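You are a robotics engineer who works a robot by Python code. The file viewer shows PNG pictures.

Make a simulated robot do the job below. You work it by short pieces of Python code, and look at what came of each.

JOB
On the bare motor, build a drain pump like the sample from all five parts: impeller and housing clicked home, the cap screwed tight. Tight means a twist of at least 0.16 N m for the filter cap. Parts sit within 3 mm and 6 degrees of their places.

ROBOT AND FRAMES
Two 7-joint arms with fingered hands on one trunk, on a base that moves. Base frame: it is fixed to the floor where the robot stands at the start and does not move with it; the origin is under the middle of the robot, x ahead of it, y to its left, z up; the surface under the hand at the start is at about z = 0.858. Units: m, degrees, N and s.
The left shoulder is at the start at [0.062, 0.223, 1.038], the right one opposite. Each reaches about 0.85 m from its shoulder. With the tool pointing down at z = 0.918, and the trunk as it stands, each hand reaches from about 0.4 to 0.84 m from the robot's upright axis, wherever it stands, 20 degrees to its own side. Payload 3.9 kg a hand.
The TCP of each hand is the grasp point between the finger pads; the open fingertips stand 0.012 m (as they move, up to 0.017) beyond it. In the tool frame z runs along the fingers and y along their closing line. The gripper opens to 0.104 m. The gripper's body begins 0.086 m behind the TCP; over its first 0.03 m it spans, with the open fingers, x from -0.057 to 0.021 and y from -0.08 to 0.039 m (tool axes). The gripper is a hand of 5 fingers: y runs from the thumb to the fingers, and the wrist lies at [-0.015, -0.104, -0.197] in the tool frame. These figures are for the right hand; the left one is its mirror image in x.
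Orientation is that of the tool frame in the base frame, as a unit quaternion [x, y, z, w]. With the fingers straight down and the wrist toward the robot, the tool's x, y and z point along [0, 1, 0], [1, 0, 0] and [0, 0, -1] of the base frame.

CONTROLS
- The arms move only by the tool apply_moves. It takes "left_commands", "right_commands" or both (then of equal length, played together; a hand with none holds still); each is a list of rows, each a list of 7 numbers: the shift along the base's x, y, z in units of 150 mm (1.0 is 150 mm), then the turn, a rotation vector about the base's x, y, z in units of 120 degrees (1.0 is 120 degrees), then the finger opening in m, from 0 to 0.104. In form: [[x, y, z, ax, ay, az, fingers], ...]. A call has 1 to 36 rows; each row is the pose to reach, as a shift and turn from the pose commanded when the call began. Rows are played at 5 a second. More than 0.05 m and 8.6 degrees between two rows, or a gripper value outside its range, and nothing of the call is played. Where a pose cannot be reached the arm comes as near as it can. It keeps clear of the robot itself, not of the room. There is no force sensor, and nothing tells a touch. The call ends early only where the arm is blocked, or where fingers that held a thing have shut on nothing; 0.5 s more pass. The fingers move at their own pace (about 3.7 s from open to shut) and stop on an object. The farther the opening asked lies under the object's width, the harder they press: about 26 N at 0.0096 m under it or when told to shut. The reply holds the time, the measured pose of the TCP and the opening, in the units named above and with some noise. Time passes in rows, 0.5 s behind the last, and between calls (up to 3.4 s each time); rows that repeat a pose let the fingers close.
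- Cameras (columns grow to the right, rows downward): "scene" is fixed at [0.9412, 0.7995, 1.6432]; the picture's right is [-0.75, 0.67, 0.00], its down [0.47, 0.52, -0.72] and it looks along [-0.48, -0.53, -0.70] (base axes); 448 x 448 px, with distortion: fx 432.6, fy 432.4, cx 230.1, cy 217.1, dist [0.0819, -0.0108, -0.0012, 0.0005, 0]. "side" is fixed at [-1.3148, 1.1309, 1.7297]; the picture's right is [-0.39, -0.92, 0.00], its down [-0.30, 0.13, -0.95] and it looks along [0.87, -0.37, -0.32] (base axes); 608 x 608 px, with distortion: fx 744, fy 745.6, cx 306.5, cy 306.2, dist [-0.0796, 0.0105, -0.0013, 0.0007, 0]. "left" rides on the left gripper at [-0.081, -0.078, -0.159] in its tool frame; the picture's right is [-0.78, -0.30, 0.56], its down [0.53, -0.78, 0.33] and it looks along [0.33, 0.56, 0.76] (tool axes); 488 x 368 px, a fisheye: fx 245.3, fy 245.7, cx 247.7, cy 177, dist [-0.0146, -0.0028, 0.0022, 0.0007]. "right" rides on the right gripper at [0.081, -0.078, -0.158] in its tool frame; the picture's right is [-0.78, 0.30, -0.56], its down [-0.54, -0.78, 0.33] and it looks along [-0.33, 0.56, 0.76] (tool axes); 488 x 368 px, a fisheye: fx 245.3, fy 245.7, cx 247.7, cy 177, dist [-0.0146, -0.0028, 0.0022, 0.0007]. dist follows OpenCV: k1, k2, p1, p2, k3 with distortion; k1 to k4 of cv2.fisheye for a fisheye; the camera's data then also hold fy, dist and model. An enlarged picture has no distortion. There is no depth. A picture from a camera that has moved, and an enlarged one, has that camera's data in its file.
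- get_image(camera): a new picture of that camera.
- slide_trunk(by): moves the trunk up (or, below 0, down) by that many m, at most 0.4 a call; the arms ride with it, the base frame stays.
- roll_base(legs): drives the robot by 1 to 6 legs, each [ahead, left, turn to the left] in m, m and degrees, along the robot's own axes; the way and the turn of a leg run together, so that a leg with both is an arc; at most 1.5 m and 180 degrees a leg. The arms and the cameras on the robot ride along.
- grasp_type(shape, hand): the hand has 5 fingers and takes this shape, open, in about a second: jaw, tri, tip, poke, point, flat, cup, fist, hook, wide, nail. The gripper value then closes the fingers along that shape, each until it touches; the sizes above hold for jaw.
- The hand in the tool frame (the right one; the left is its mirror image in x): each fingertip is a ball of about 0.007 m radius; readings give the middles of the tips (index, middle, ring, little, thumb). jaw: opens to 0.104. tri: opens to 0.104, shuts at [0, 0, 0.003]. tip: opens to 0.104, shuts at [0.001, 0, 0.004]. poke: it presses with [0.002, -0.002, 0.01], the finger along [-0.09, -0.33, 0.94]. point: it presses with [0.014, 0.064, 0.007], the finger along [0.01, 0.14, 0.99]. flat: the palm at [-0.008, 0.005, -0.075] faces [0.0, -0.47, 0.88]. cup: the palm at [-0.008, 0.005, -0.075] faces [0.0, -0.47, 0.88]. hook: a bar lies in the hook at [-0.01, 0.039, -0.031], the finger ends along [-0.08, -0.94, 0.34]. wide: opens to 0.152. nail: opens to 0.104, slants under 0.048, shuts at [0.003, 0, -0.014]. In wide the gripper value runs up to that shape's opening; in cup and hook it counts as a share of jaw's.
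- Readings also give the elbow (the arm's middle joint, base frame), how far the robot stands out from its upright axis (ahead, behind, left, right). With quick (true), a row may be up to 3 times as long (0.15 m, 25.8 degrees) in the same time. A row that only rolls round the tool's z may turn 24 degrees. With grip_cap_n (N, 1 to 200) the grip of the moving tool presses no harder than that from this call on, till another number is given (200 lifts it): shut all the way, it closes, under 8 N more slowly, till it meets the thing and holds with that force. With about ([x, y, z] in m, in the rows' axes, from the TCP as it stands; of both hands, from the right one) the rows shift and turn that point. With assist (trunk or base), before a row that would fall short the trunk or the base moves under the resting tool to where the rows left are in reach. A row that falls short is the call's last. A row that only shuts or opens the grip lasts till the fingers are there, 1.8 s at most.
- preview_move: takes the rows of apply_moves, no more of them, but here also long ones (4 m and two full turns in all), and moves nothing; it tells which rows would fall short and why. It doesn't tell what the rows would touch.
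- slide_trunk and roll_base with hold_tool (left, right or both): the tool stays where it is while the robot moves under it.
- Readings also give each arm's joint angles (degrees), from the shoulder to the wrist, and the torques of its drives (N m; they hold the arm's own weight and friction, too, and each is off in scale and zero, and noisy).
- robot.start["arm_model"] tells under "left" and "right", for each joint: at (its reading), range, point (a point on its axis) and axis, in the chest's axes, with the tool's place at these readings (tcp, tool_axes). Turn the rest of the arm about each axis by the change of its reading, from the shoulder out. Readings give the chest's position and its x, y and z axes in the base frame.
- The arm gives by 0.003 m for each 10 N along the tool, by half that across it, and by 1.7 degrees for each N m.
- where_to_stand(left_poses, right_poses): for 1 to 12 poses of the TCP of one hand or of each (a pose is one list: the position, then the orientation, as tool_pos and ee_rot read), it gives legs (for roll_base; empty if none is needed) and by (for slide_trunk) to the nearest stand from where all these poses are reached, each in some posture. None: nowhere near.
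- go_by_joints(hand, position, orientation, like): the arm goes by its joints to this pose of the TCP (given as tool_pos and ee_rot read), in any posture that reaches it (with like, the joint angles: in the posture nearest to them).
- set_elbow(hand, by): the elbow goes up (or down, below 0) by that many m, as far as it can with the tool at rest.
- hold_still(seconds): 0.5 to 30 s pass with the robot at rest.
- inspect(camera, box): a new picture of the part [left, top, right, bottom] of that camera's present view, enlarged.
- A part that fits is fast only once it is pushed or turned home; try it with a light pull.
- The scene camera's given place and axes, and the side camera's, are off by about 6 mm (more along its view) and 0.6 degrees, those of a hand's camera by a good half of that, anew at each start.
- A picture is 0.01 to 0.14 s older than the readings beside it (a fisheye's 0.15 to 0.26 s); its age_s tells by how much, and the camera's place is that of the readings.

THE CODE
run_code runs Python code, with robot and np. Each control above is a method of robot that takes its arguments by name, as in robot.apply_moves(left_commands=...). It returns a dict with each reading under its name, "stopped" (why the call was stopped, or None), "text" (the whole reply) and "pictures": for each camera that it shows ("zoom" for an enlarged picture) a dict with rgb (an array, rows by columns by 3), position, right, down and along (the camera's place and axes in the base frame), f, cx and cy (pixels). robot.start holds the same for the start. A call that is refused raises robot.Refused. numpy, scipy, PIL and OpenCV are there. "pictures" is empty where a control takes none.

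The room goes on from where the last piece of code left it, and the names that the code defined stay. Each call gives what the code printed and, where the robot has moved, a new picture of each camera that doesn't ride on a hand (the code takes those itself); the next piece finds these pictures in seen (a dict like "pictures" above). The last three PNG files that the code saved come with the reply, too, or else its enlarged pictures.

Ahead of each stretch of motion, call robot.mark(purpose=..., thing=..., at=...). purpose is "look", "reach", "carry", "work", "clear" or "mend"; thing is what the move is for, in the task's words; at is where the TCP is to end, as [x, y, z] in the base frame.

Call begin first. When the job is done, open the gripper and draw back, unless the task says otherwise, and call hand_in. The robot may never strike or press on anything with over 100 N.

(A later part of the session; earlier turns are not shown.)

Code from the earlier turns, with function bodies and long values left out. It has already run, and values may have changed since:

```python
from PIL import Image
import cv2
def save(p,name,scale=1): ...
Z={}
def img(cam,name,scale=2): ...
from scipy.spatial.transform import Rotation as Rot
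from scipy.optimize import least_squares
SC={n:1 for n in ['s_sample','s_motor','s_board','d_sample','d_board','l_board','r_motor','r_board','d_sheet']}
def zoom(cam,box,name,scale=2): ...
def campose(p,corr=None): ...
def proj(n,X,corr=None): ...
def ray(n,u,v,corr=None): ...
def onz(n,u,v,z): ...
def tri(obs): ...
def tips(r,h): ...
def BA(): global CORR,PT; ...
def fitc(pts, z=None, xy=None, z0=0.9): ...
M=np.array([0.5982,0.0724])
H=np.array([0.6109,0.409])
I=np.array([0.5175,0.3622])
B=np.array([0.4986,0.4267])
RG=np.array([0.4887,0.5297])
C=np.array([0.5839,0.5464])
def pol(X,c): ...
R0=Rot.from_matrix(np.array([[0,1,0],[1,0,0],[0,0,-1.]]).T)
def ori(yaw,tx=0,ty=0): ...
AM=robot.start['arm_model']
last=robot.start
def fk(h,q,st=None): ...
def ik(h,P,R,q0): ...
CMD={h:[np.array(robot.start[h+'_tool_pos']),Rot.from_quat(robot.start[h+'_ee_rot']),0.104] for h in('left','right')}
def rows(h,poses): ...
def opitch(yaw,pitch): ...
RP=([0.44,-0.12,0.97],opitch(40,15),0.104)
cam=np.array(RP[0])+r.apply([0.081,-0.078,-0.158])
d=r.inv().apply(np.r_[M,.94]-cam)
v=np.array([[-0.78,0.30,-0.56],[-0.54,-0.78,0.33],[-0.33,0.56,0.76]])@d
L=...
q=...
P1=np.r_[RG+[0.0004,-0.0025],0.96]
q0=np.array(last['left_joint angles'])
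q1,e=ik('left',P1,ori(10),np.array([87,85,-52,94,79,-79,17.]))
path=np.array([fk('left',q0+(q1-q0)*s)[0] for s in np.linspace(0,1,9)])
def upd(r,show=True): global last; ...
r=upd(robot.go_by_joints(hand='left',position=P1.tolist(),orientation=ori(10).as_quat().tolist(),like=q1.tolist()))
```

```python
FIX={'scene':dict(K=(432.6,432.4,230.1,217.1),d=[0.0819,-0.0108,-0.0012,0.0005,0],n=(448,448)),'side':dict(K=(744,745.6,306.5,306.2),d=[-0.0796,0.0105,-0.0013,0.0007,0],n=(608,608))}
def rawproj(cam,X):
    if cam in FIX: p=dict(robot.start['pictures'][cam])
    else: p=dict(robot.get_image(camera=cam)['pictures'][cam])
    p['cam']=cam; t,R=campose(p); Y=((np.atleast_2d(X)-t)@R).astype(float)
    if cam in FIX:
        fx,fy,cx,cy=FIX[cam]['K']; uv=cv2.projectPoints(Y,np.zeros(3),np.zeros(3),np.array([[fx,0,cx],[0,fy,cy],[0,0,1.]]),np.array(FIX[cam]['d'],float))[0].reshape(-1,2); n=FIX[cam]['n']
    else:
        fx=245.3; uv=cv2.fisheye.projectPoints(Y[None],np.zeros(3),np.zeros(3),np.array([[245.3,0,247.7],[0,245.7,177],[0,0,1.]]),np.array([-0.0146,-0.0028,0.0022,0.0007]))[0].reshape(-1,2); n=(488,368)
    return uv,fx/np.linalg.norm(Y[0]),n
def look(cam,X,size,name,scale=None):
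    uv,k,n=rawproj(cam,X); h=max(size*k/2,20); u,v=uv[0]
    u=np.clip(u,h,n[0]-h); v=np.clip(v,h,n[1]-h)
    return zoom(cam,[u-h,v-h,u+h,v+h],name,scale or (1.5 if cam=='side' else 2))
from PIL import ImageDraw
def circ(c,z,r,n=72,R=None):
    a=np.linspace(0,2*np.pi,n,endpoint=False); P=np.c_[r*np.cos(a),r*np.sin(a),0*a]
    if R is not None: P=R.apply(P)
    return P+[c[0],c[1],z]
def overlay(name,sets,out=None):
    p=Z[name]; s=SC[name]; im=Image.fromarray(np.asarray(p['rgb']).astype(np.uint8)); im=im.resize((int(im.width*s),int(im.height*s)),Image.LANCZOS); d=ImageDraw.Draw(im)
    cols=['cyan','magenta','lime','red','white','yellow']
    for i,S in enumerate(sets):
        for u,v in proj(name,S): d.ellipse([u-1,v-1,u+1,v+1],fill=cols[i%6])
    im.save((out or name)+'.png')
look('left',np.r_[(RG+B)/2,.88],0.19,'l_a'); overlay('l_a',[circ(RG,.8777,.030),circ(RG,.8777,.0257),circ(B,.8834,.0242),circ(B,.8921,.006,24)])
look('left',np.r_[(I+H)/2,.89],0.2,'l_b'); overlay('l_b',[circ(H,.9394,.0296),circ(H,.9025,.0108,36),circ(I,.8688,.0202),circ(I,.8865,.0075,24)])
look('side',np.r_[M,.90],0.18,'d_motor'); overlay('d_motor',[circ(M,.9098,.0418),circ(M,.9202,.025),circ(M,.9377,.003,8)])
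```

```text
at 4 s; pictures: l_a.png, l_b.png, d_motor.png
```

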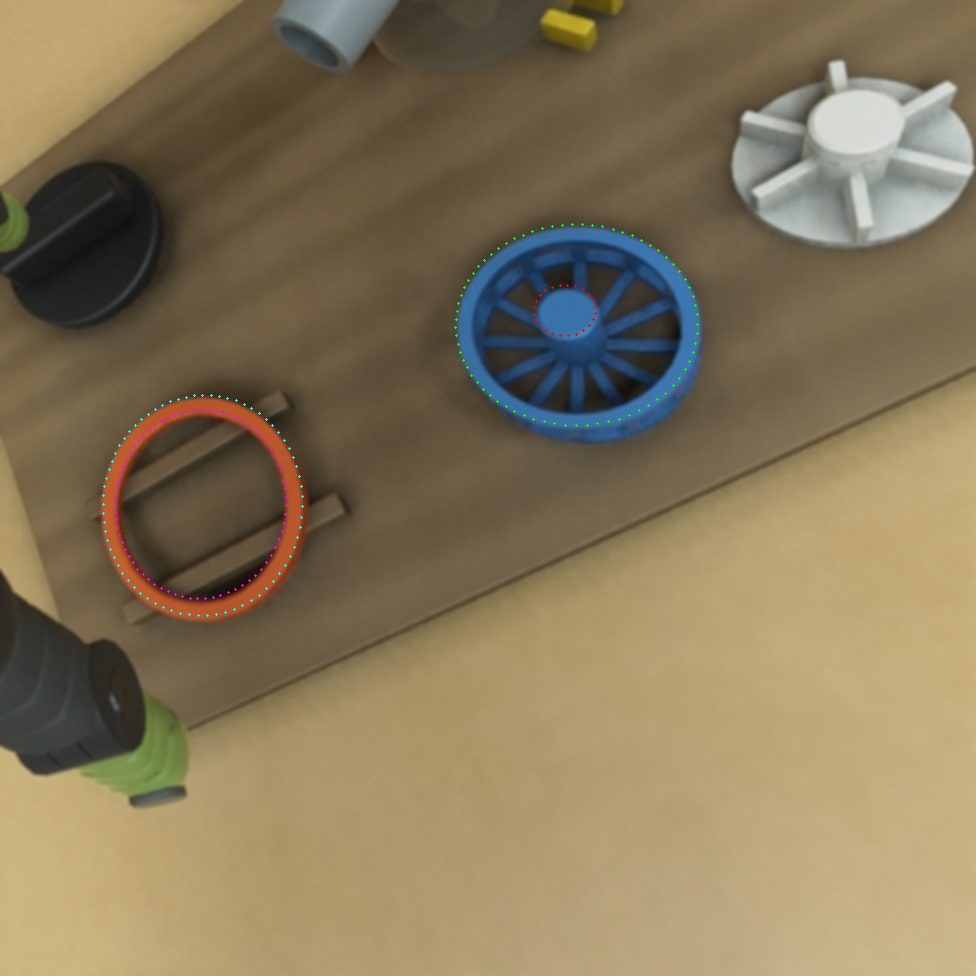

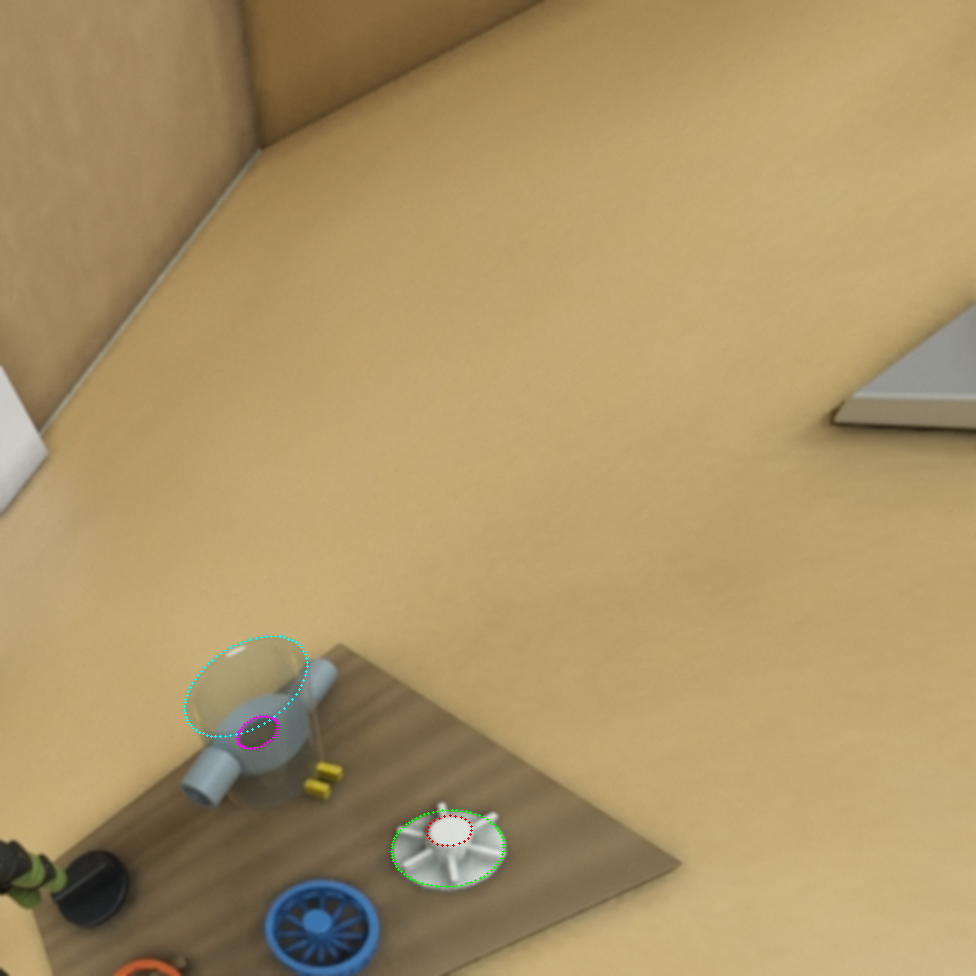

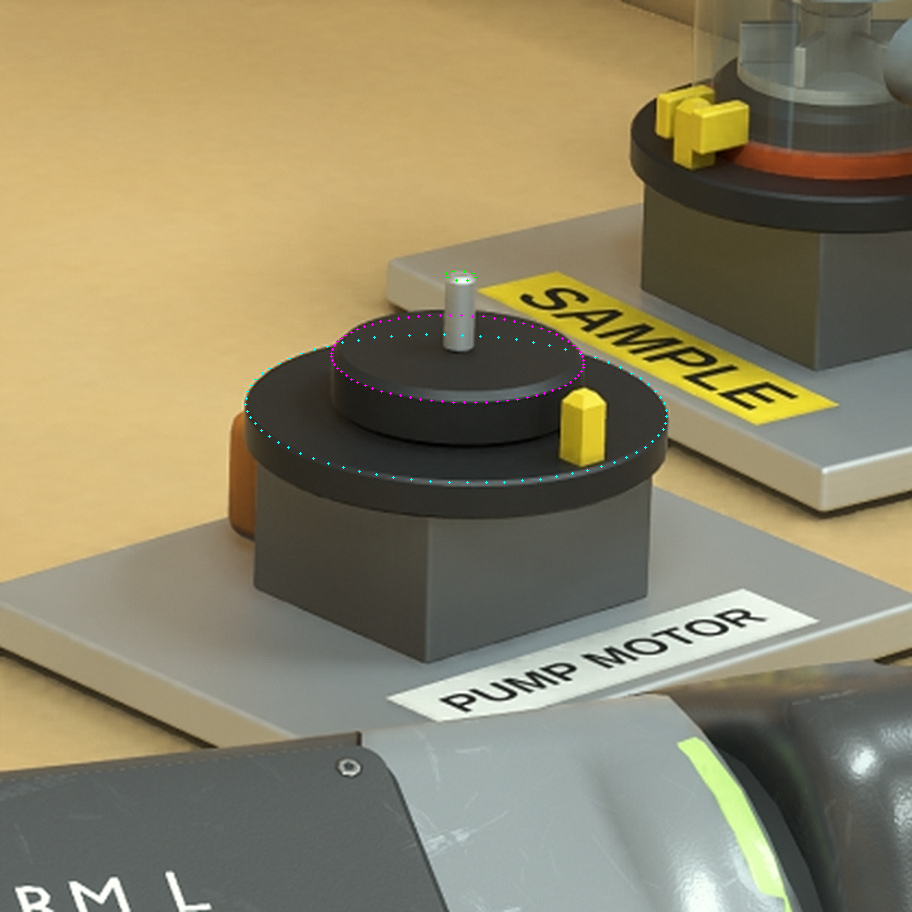

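```python
from scipy.interpolate import PchipInterpolator
def ease(s): return 0.5-0.5*np.cos(np.pi*s)
def seg(a,b,n,e=ease):
    out=[]; d=(b[1]*a[1].inv()).as_rotvec()
    for i in range(1,n+1):
        s=e(i/n); out.append((np.array(a[0])+(np.array(b[0])-np.array(a[0]))*s,Rot.from_rotvec(d*s)*a[1],b[2]))
    return out
lin=lambda s:s
def stat(h='left',r=None):
    r=r or last; p=np.array(r[h+'_tool_pos']); R=Rot.from_quat(r[h+'_ee_rot'])
    print('t',r['clock'],h,'pos',p,'err mm',((p-CMD[h][0])*1000).round(1),'rot err',np.degrees((R*CMD[h][1].inv()).as_rotvec()).round(2),'grip',r[h+'_grip_width'])
    T=np.array(r[h+'_fingertips']); print(' tips tool',T[[0,1,4]].tolist()); print(' tips base',tips(r,h)[[0,1,4]].round(4).tolist()); print(' q',r[h+'_joint angles'],'tau',r[h+'_joint torques'])
def go(L=None,Rr=None,**kw):
    a={}
    if L: a['left_commands']=rows('left',L)
    if Rr: a['right_commands']=rows('right',Rr)
    r=robot.apply_moves(**a,**kw); upd(r,False)
    if L: CMD['left']=[np.array(L[-1][0],float),L[-1][1],L[-1][2]]
    if Rr: CMD['right']=[np.array(Rr[-1][0],float),Rr[-1][1],Rr[-1][2]]
    known=set(robot.start.keys())
    for k in r:
        if k not in known: print('**',k,r[k])
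    if r.get('stopped'): print(r['text'])
    if L: stat('left')
    if Rr: stat('right')
    return r
L=seg(CMD['left'],(np.r_[RG,0.886],ori(10),0.070),10)
Rr=seg(CMD['right'],RP,10)
print(robot.preview_move(left_commands=rows('left',L),right_commands=rows('right',Rr))['text'])
q=np.array(last['right_joint angles'])
for p,R_,g in Rr:
    q,e=ik('right',p,R_,q); pts=fk('right',q)[2]; print(q.round(0),pts[3],pts[5])
```

```text
every row is in reach
left fingertips at the last pose, as now bent (base frame): [[0.547, 0.531, 0.883], [0.545, 0.549, 0.882], [0.476, 0.553, 0.941], [0.473, 0.565, 0.948], [0.43, 0.519, 0.884]]
right fingertips at the last pose, as now bent (base frame): [[0.479, -0.08, 0.983], [0.491, -0.093, 0.982], [0.501, -0.106, 0.986], [0.505, -0.122, 1.004], [0.396, -0.158, 0.954]]
[ 147.   12.  -84.   87.  -81.   98. -105.] [ 0.2841 -0.272   1.2754] [0.3301 0.0127 1.3684]
[ 147.   16.  -86.   92.  -81.   93. -105.] [ 0.2825 -0.2934  1.2716] [ 0.3279 -0.0047  1.3517]
[ 144.   21.  -85.  101.  -84.   90. -106.] [ 0.2876 -0.3243  1.2547] [ 0.3253 -0.0321  1.3255]
[ 140.   28.  -84.  110.  -88.   85. -108.] [ 0.2918 -0.3613  1.2282] [ 0.3233 -0.0668  1.2922]
[ 134.   36.  -83.  118.  -93.   80. -112.] [ 0.2903 -0.4005  1.1944] [ 0.3227 -0.1054  1.255 ]
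[ 129.   44.  -83.  125.  -98.   74. -118.] [ 0.2801 -0.4378  1.1579] [ 0.324  -0.144   1.2176]
[ 123.   52.  -83.  130. -101.   67. -126.] [ 0.262  -0.4689  1.1253] [ 0.3267 -0.1786  1.1837]
[ 119.   58.  -84.  132. -102.   61. -133.] [ 0.2417 -0.4907  1.1022] [ 0.3298 -0.2059  1.1567]
[ 117.   62.  -86.  133. -103.   56. -138.] [ 0.2265 -0.5028  1.0898] [ 0.3323 -0.2233  1.1394]
[ 117.   63.  -87.  133. -103.   54. -140.] [ 0.2208 -0.5067  1.0867] [ 0.3333 -0.2292  1.1334]
at 4 s; pictures: scene, side
```

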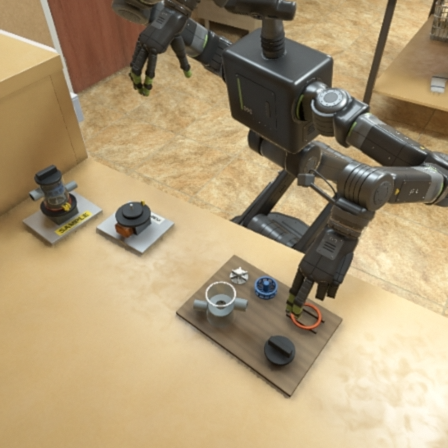

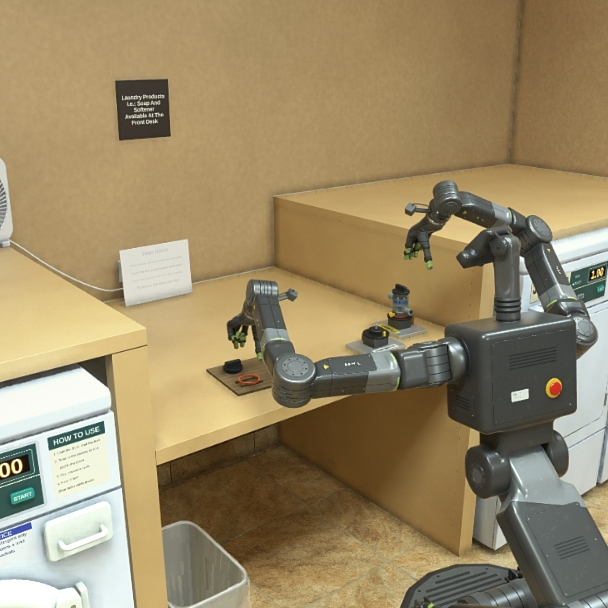

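```python
go(L,Rr)
T=tips(last,'left')[[0,1,4]]
look('left',np.r_[RG,.877],0.10,'l_c'); overlay('l_c',[circ(RG,.8777,.030),T])
look('side',np.r_[RG,.885],0.14,'d_c'); overlay('d_c',[circ(RG,.8777,.030),T])
look('right',np.r_[M,.92],0.13,'r_c'); overlay('r_c',[circ(M,.9098,.0418),circ(M,.9202,.025),circ(M,.9377,.003,8)])
```

```text
** left joints allow a turn about the tool's z of [100.0, -160.0]
** right joints allow a turn about the tool's z of [340.0, -10.0]
t 7.5 left pos [0.4902 0.5315 0.8867] err mm [1.5 1.8 0.7] rot err [-0.09  0.07 -0.18] grip 0.0705
 tips tool [[-0.0092, 0.042, 0.0037], [0.0094, 0.0423, 0.0046], [0.0004, -0.0429, 0.0025]]
 tips base [[0.5331, 0.5296, 0.8829], [0.5303, 0.548, 0.882], [0.4479, 0.5246, 0.8843]]
 q [71.0, 89.4, -51.5, 97.9, 78.7, -63.8, 20.2] tau [8.16, 7.52, 7.78, -0.47, -0.23, 0.77, 0.12]
t 7.5 right pos [ 0.4411 -0.1208  0.9702] err mm [ 1.1 -0.8  0.2] rot err [0.22 0.03 0.15] grip 0.1037
 tips tool [[0.0058, 0.058, 0.0025], [-0.0114, 0.0589, 0.0032], [0.0, -0.0596, 0.0019]]
 tips base [[0.4807, -0.0799, 0.9829], [0.4926, -0.0923, 0.9824], [0.3975, -0.1575, 0.9528]]
 q [108.7, 63.2, -77.1, 133.3, -102.9, 58.1, -142.0] tau [11.01, 1.07, 6.78, -3.89, -0.33, -0.76, -0.17]
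at 8 s; pictures: scene, side, l_c.png, d_c.png, r_c.png
```

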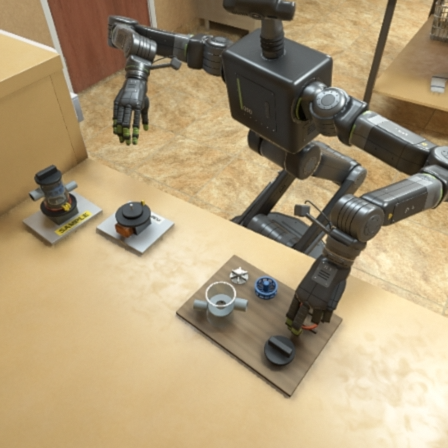

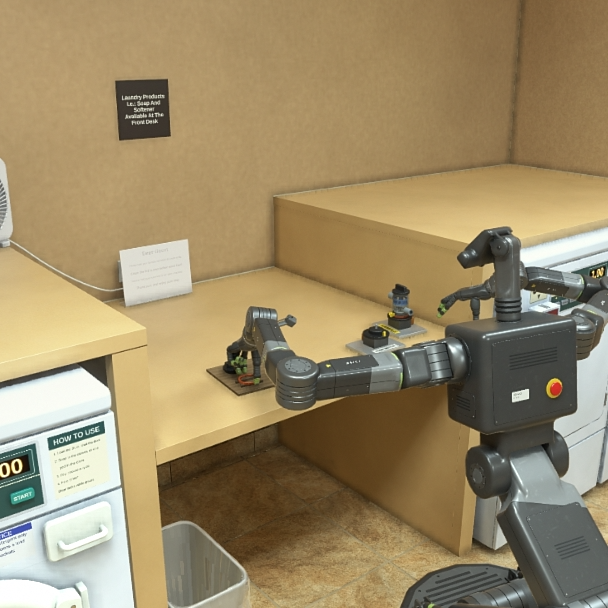

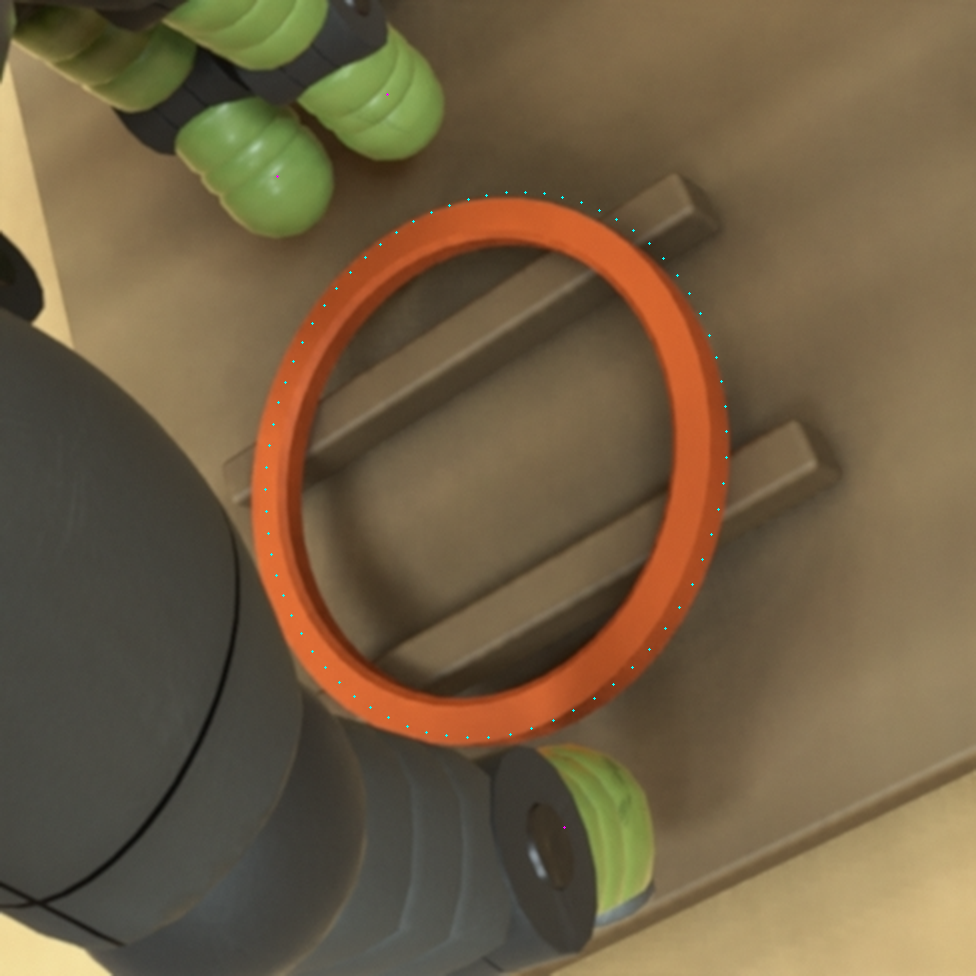

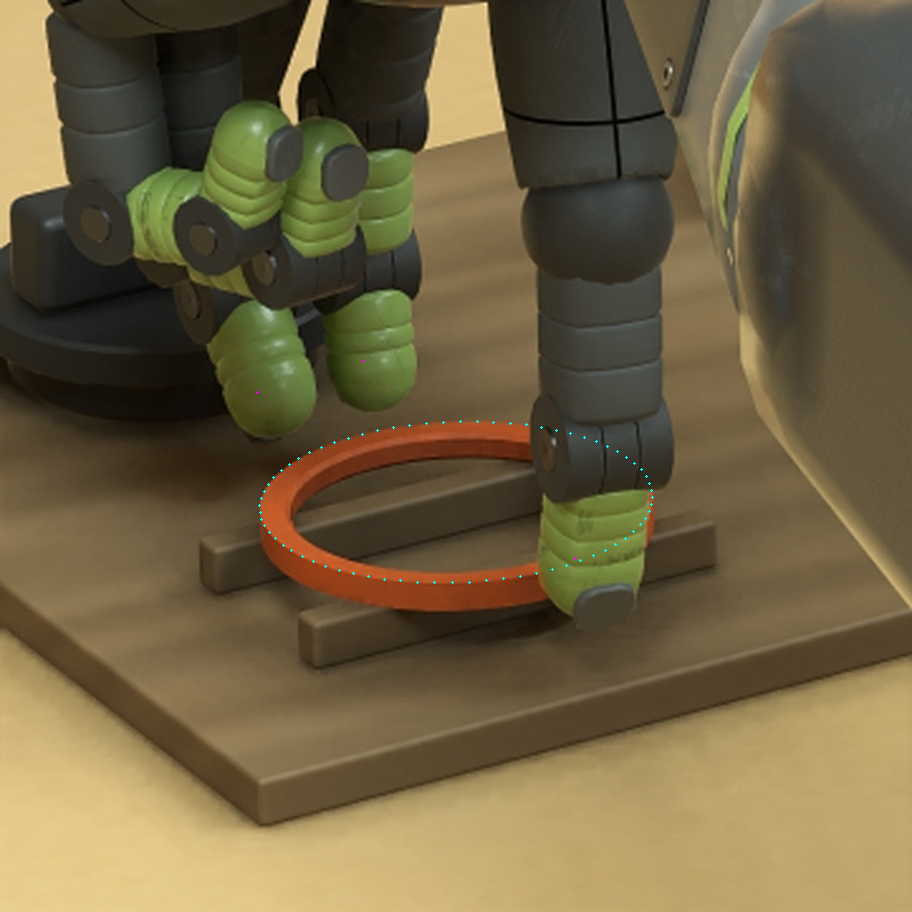

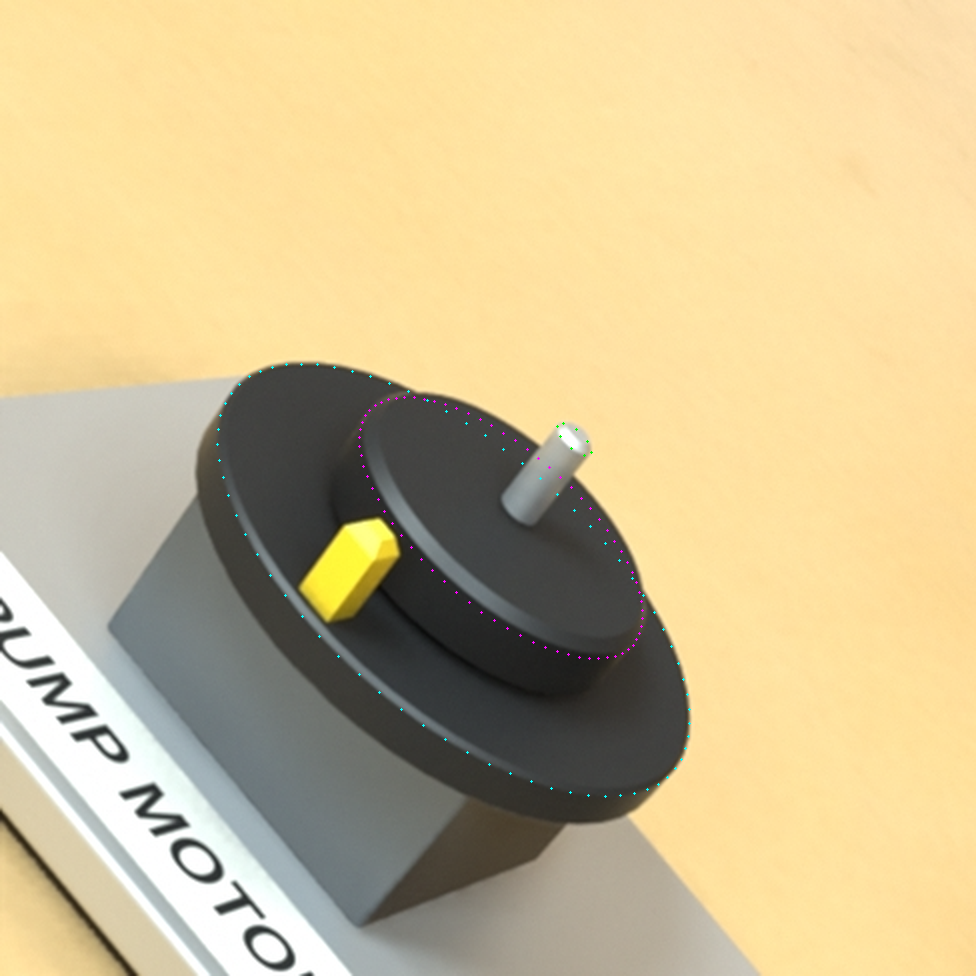

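```python
for i in range(3):
    r=robot.get_image(camera='left'); print(r['text'][:200].replace('\n',' | '), r['pictures']['left']['position'],r['pictures']['left']['age_s'])
print(Z['l_c']['position'], np.array(last['left_tool_pos'])+Rot.from_quat(last['left_ee_rot']).apply([-0.081,-0.078,-0.159]))
print(fitc({'l_c':[(252,490),(505,197),(711,440),(470,745),(300,320),(650,625)]},z=.8777))
look('left',np.r_[RG,.877],0.10,'l_c2',1); overlay('l_c2',[circ(RG,.8777,.030),T])
look('side',np.r_[RG,.885],0.14,'d_c2',1); overlay('d_c2',[circ(RG,.8777,.030),T])
look('scene',np.r_[RG,.885],0.14,'s_c2',1.5); overlay('s_c2',[circ(RG,.8777,.030),T])
```

```text
taken [0.4259 0.4369 1.0452] 0.227
taken [0.4259 0.4369 1.0452] 0.227
taken [0.4259 0.4369 1.0452] 0.227
[0.4259 0.4369 1.0452] [0.4274 0.4386 1.0459]
(array([0.4889, 0.5319, 0.8777, 0.0302]), np.float64(0.3249182351629277))
at 8 s; pictures: l_c2.png, d_c2.png, s_c2.png
```

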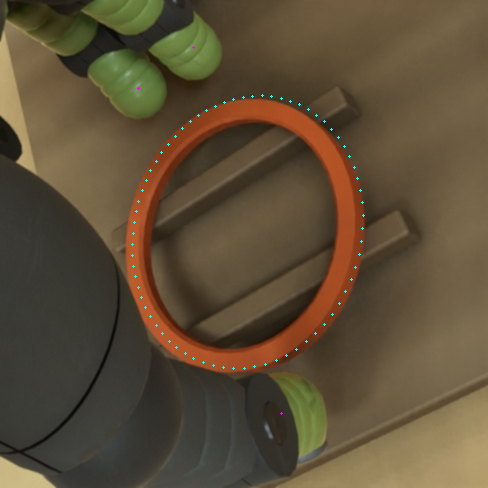

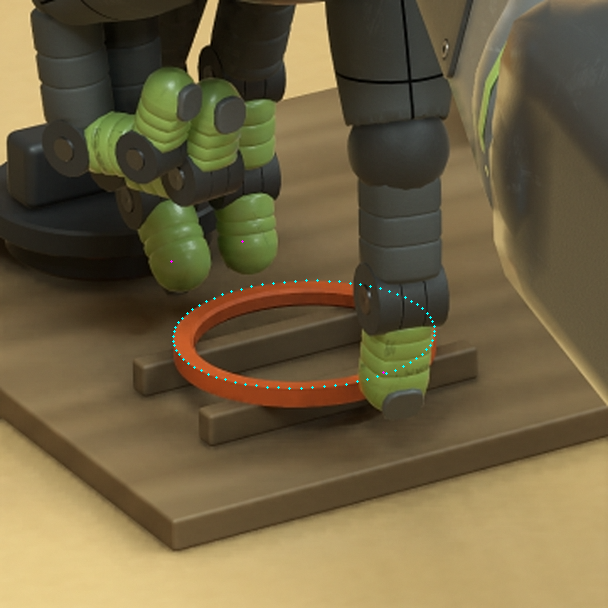

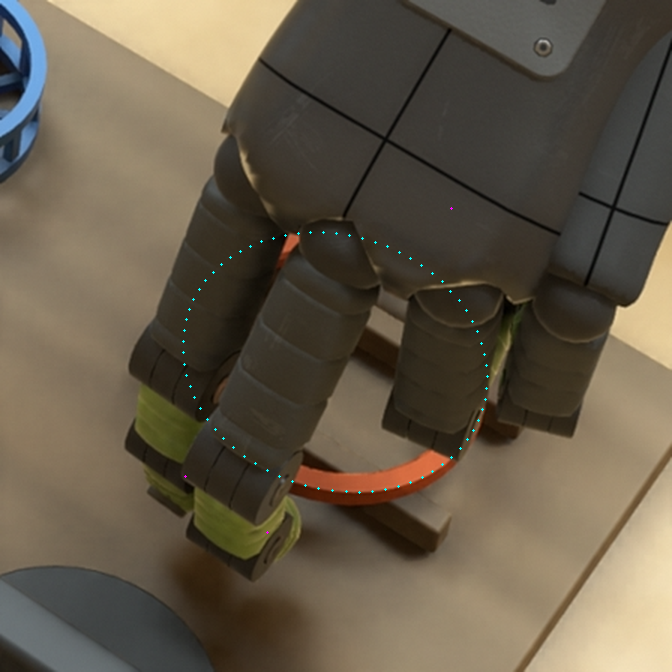

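```python
def rawpose(p):
    R=np.array([p['right'],p['down'],p['along']]).T; U,_,Vt=np.linalg.svd(R); return np.array(p['position']),Rot.from_matrix(U@Vt)
for n,P,Q in [('l_board',[0.3632, 0.3673, 1.1167],[0.706, 0.708, -0.001, 0.002]),('l_a',[0.4876, 0.528, 0.9597],[0.644, 0.765, -0.001, 0.0]),('l_c',last['left_tool_pos'],last['left_ee_rot']),('l_a',P1,ori(10).as_quat()),('l_c',CMD['left'][0],CMD['left'][1].as_quat()),('r_motor',robot.start['right_tool_pos'],robot.start['right_ee_rot']),('r_c',last['right_tool_pos'],last['right_ee_rot']),('r_c',CMD['right'][0],CMD['right'][1].as_quat())]:
    t,R=rawpose(Z[n]); Q=Rot.from_quat(Q); print(n,Q.inv().apply(t-np.array(P)),np.degrees((Q.inv()*R).as_rotvec()),'tcp in cam',R.inv().apply(np.array(P)-t))
print(last['text'])
print({k:(v if k!='rgb' else 0) for k,v in last['pictures'].get('left',{}).items()},last['pictures'].keys())
```

```text
l_board [-0.0826 -0.0784 -0.1582] [ -38.6911  -38.3178 -143.4609] tcp in cam [0.0009 0.0357 0.1916]
l_a [-0.0823 -0.0784 -0.1574] [ -38.6854  -38.4087 -143.6008] tcp in cam [0.0007 0.0352 0.1909]
l_c [-0.0825 -0.0797 -0.1583] [ -38.706   -38.3837 -143.5947] tcp in cam [0.0007 0.0345 0.1924]
l_a [-0.0808 -0.0797 -0.1573] [ -38.4739  -38.3538 -143.4851] tcp in cam [0.001  0.0335 0.1911]
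l_c [-0.0805 -0.078  -0.1592] [ -38.4946  -38.3287 -143.479 ] tcp in cam [0.0028 0.0353 0.1914]
r_motor [ 0.0825 -0.0779 -0.1604] [-38.5777  38.4196 143.6113] tcp in cam [-0.0021  0.0368  0.193 ]
r_c [ 0.0831 -0.0779 -0.1587] [-38.4967  38.5229 143.6279] tcp in cam [-0.0006  0.0368  0.1918]
r_c [ 0.081 -0.078 -0.159] [-38.2269  38.7732 143.6251] tcp in cam [-0.0018  0.0365  0.1913]
clock: 7.5
left_tool_pos: [0.4902, 0.5315, 0.8867]
left_ee_rot: [0.644, 0.765, -0.001, 0.0]
left_grip_width: 0.0705
left_shape: tri
left_fingertips: [[-0.0092, 0.042, 0.0037], [0.0094, 0.0423, 0.0046], [0.0255, -0.0073, -0.0564], [0.0359, -0.0083, -0.0621], [0.0004, -0.0429, 0.0025]]
left_joint angles: [71.0, 89.4, -51.5, 97.9, 78.7, -63.8, 20.2]
left_joint torques: [8.16, 7.52, 7.78, -0.47, -0.23, 0.77, 0.12]
left_elbow: [0.0897, 0.5512, 1.0381]
right_tool_pos: [0.4411, -0.1208, 0.9702]
right_ee_rot: [0.418, 0.899, 0.12, 0.054]
right_grip_width: 0.1037
right_shape: jaw
right_fingertips: [[0.0058, 0.058, 0.0025], [-0.0114, 0.0589, 0.0032], [-0.0282, 0.0586, 0.0002], [-0.0433, 0.0569, -0.0186], [0.0, -0.0596, 0.0019]]
right_joint angles: [108.7, 63.2, -77.1, 133.3, -102.9, 58.1, -142.0]
right_joint torques: [11.01, 1.07, 6.78, -3.89, -0.33, -0.76, -0.17]
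right_elbow: [0.2252, -0.5067, 1.0658]
left joints allow a turn about the tool's z of: [100.0, -160.0]
right joints allow a turn about the tool's z of: [340.0, -10.0]
trunk travel left (down, up): [-0.164, 0.227]
robot x, y, heading: [0.0038, 0.0015, -0.1]
stands out: [0.56, 0.428, 0.606, 0.571]
chest position: [0.0259, -0.0003, 1.0444]
chest axes: [[0.9828, -0.0002, -0.1849], [0.0, 1.0, -0.001], [0.1849, 0.001, 0.9828]]
{} dict_keys([])
at 8 s; pictures: none, as the robot has not moved
```

```python
Pg=np.r_[RG+[-0.0008,0.0004],0.879]
robot.mark(purpose='reach',thing='seal ring',at=Pg.tolist())
go(seg(CMD['left'],(Pg,ori(10),0.070),3)+[(Pg,ori(10),0.046)]*2,grip_cap_n=8)
T=tips(last,'left')[[0,1,4]]
look('left',np.r_[RG,.877],0.10,'l_d',1.5); overlay('l_d',[circ(RG,.8777,.030),T])
look('side',np.r_[RG,.885],0.14,'d_d',1.25); overlay('d_d',[circ(RG,.8777,.030),T])
```

```text
** left joints allow a turn about the tool's z of [110.0, -170.0]
t 10.1 left pos [0.4881 0.5295 0.8793] err mm [ 0.2 -0.6  0.3] rot err [-0.09  0.07 -0.18] grip 0.0529
 tips tool [[-0.0099, 0.0333, 0.004], [0.0088, 0.0333, 0.0039], [0.0002, -0.0359, 0.003]]
 tips base [[0.5226, 0.5254, 0.8753], [0.5194, 0.5438, 0.8753], [0.4527, 0.5236, 0.8764]]
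 q [70.0, 90.1, -52.3, 98.7, 78.6, -62.1, 20.8] tau [7.85, 7.43, 7.84, -0.42, -0.22, 0.75, 0.11]
at 10 s; pictures: scene, side, l_d.png, d_d.png
```

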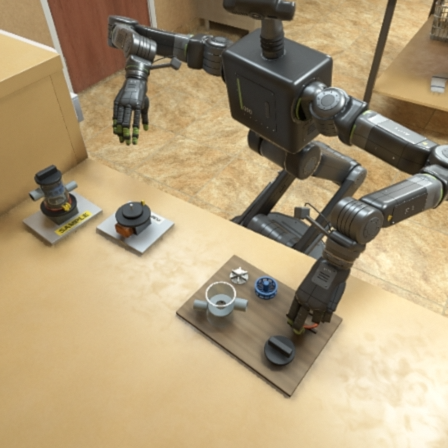

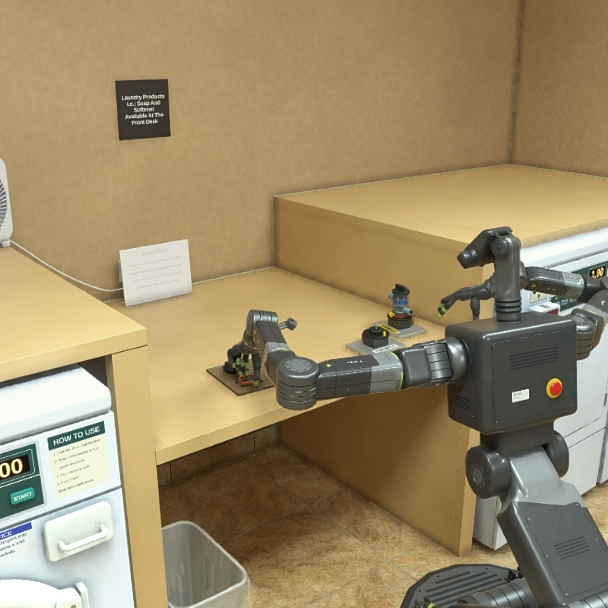

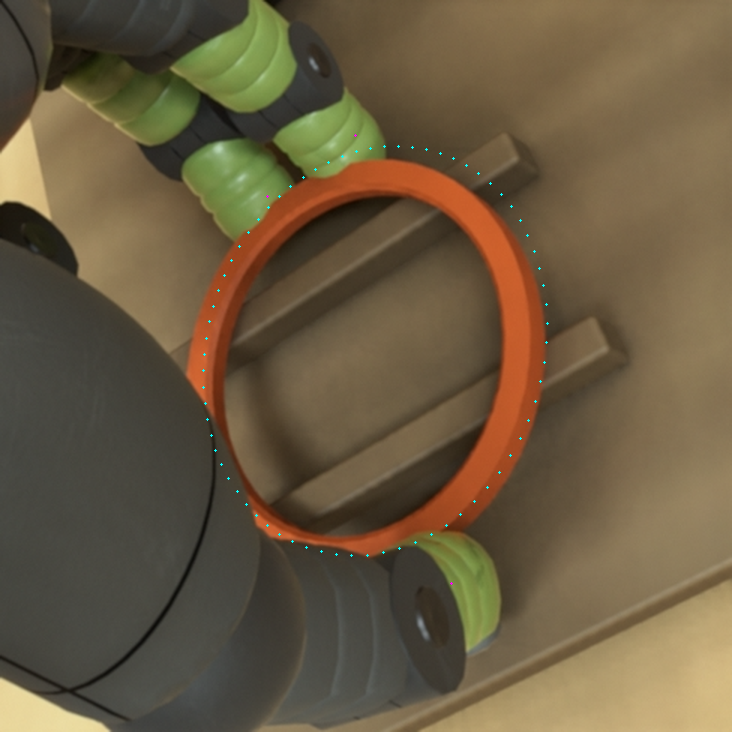

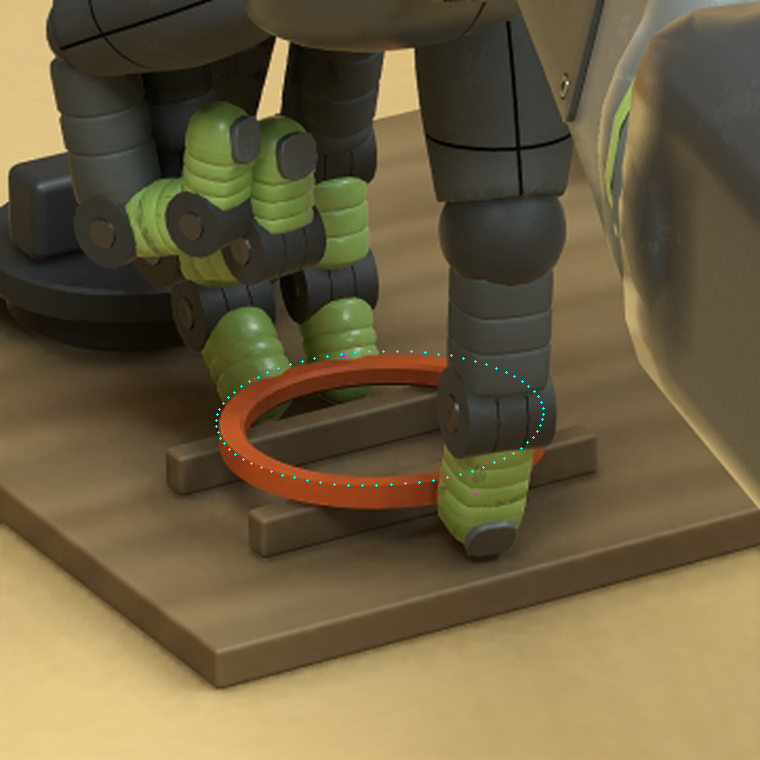

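```python
def topview(name,c,z,half=0.045,px=900,yaw=0,circles=(),out=None):
    # plan view of plane z: up = +x(rotated by yaw), left = +y
    k=px/(2*half); j,i=np.meshgrid(np.arange(px),np.arange(px))
    a=(px/2-i)/k; b=(px/2-j)/k; cy,sy=np.cos(np.radians(yaw)),np.sin(np.radians(yaw))
    X=np.c_[(c[0]+a*cy-b*sy).ravel(),(c[1]+a*sy+b*cy).ravel(),np.full(px*px,z)]
    uv=((proj(name,X)+0.5)/SC[name]-0.5).astype(np.float32)
    im=cv2.remap(np.asarray(Z[name]['rgb']).astype(np.uint8),uv[:,0].reshape(px,px),uv[:,1].reshape(px,px),cv2.INTER_CUBIC)
    im=Image.fromarray(im); d=ImageDraw.Draw(im)
    for r in circles:
        for t in np.linspace(0,2*np.pi,72,endpoint=False):
            u,v=px/2+r*k*np.cos(t),px/2+r*k*np.sin(t); d.ellipse([u-1,v-1,u+1,v+1],fill='cyan')
    d.line([px/2-6,px/2,px/2+6,px/2],fill='cyan'); d.line([px/2,px/2-6,px/2,px/2+6],fill='cyan')
    im.save((out or name+'_top')+'.png')
topview('l_c',[0.4889,0.5319],.8777,yaw=10,circles=(.030,.025))
topview('l_d',[0.4885,0.5319],.8777,yaw=10,circles=(.030,.025))
```

```text
at 10 s; pictures: l_c_top.png, l_d_top.png
```

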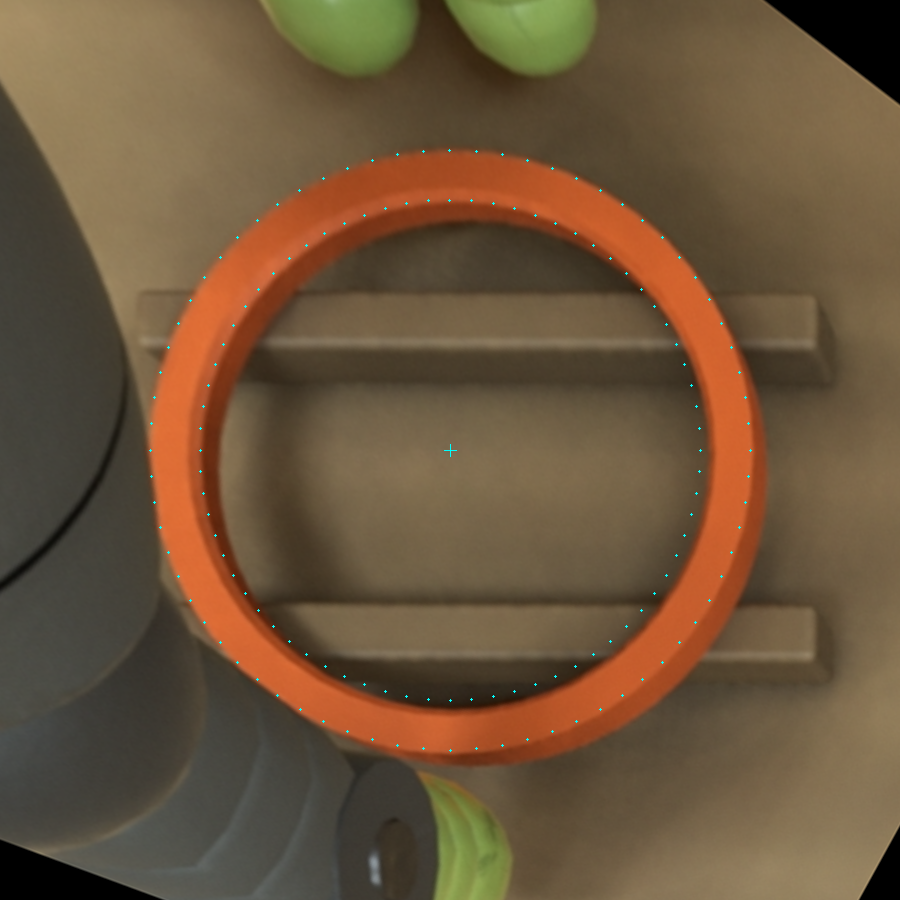

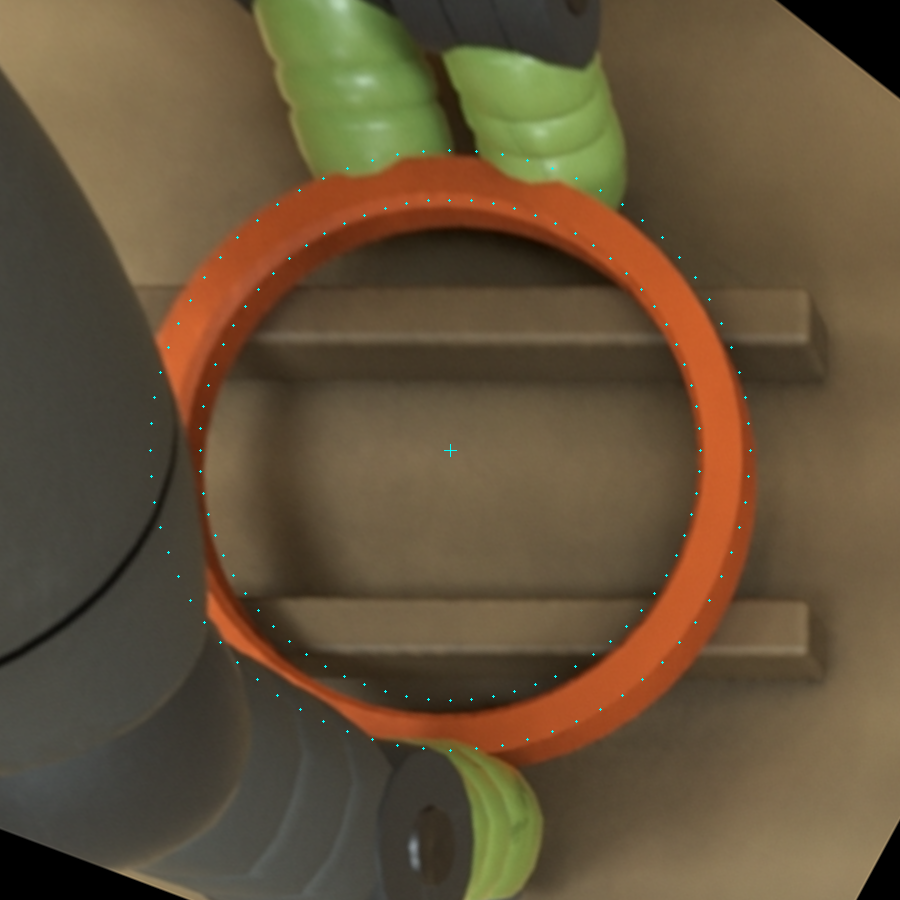

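```python
from scipy.interpolate import BSpline
def arc(ctrl,R1,g,n,h='left',turn=(0.1,0.9),gfun=None):
    # smooth B-spline from the present pose through control points; eased in time
    c=np.array([CMD[h][0]]+[np.array(x,float) for x in ctrl]); k=min(3,len(c)-1)
    kn=np.r_[[0]*k,np.linspace(0,1,len(c)-k+1),[1]*k]; u=np.linspace(0,1,400); P=BSpline(kn,c,k)(u)
    s=np.r_[0,np.cumsum(np.linalg.norm(np.diff(P,axis=0),axis=1))]; s/=s[-1]
    d=(R1*CMD[h][1].inv()).as_rotvec(); out=[]
    for i in range(1,n+1):
        e=ease(i/n); p=np.array([np.interp(e,s,P[:,j]) for j in range(3)])
        w=np.clip((e-turn[0])/(turn[1]-turn[0]),0,1)
        out.append((p,Rot.from_rotvec(d*w)*CMD[h][1],gfun(e) if gfun else g))
    return out
p0=CMD['left'][0]; Pm=np.r_[M,0.952]
L=arc([p0+[0,0,.05],p0+[0,-.01,.11],np.r_[M+[-.01,.04],1.0],np.r_[M,.98],Pm],ori(-25),0.046,20)
print(np.array([l[0] for l in L]))
pv=robot.preview_move(left_commands=rows('left',L))['text']; print(pv)
assert pv.startswith('every')
robot.mark(purpose='carry',thing='seal ring',at=[float(M[0]),float(M[1]),0.921])
go(L)
def motor_sets(): return [circ(M,.9098,.0418),circ(M,.9202,.025),circ(M,.9377,.003,8)]
look('left',np.r_[M,.935],0.11,'l_e',2); overlay('l_e',motor_sets()+[circ(M,.9507,.03)])
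look('right',np.r_[M,.935],0.13,'r_e',2); overlay('r_e',motor_sets()+[circ(M,.9507,.03)])
look('side',np.r_[M,.935],0.14,'d_e',1.25); overlay('d_e',motor_sets()+[circ(M,.9507,.03)])
```

```text
[[0.4879 0.5301 0.8824]
 [0.4879 0.5299 0.8926]
 [0.4881 0.5287 0.9091]
 [0.4891 0.5233 0.9311]
 [0.4926 0.5068 0.9533]
 [0.499  0.4785 0.9688]
 [0.5072 0.4436 0.9783]
 [0.5165 0.4051 0.9845]
 [0.5264 0.3642 0.9887]
 [0.5367 0.3222 0.9916]
 [0.547  0.2801 0.9934]
 [0.5571 0.2391 0.9942]
 [0.5666 0.2001 0.994 ]
 [0.5755 0.1642 0.9929]
 [0.5834 0.1322 0.9906]
 [0.5901 0.1051 0.9861]
 [0.5951 0.0847 0.9779]
 [0.5977 0.0745 0.9653]
 [0.5982 0.0725 0.9554]
 [0.5982 0.0724 0.952 ]]
every row is in reach
left fingertips at the last pose, as now bent (base frame): [[0.624, 0.05, 0.948], [0.632, 0.067, 0.948], [0.602, 0.098, 1.013], [0.607, 0.108, 1.019], [0.566, 0.088, 0.949]]
STOPPED stopped in row 14 (left hand): the held thing left the tool; the commanded pose is now the measured one
** left joints allow a turn about the tool's z of [100.0, -140.0]
** stopped in row 14 (left hand) the held thing left the tool; the commanded pose is now the measured one
clock: 13.4
left_tool_pos: [0.5749, 0.1642, 0.997]
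left_ee_rot: [0.819, 0.574, -0.002, -0.002]
left_grip_width: 0.0431
left_shape: tri
left_fingertips: [[-0.0092, 0.029, 0.0043], [0.0094, 0.0295, 0.0039], [0.0244, -0.007, -0.0547], [0.0359, -0.008, -0.0617], [0.0002, -0.0297, 0.0034]]
left_joint angles: [97.4, 39.5, -55.8, 97.3, 70.3, -91.4, 31.1]
left_joint torques: [17.09, -0.09, 6.68, -0.19, -0.33, 0.62, 0.09]
left_elbow: [0.3284, 0.4197, 1.0351]
right_tool_pos: [0.4405, -0.1222, 0.9693]
right_ee_rot: [0.419, 0.899, 0.121, 0.053]
right_grip_width: 0.1037
right_shape: jaw
right_fingertips: [[0.0058, 0.058, 0.0025], [-0.0114, 0.0589, 0.0032], [-0.0282, 0.0586, 0.0002], [-0.0433, 0.0569, -0.0186], [0.0, -0.0596, 0.0019]]
right_joint angles: [108.7, 63.2, -77.1, 133.5, -103.0, 58.1, -141.9]
right_joint torques: [10.63, 1.62, 6.8, -3.37, -0.32, -0.94, -0.08]
right_elbow: [0.2242, -0.5067, 1.0669]
left joints allow a turn about the tool's z of: [100.0, -140.0]
trunk travel left (down, up): [-0.164, 0.227]
robot x, y, heading: [0.0038, 0.0015, -0.1]
stands out: [0.642, 0.427, 0.497, 0.573]
chest position: [0.0251, -0.0003, 1.0454]
chest axes: [[0.9826, 0.0002, -0.1856], [-0.0001, 1.0, 0.0008], [0.1856, -0.0008, 0.9826]]
stopped in row 14 (left hand): the held thing left the tool; the commanded pose is now the measured one
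t 13.4 left pos [0.5749 0.1642 0.997 ] err mm [-23.3  91.8  45. ] rot err [0.07 0.32 5.05] grip 0.0431
 tips tool [[-0.0092, 0.029, 0.0043], [0.0094, 0.0295, 0.0039], [0.0002, -0.0297, 0.0034]]
 tips base [[0.599, 0.1457, 0.9925], [0.6058, 0.163, 0.9929], [0.547, 0.1745, 0.9938]]
 q [97.4, 39.5, -55.8, 97.3, 70.3, -91.4, 31.1] tau [17.09, -0.09, 6.68, -0.19, -0.33, 0.62, 0.09]
at 13 s; pictures: scene, side, l_e.png, r_e.png, d_e.png
```

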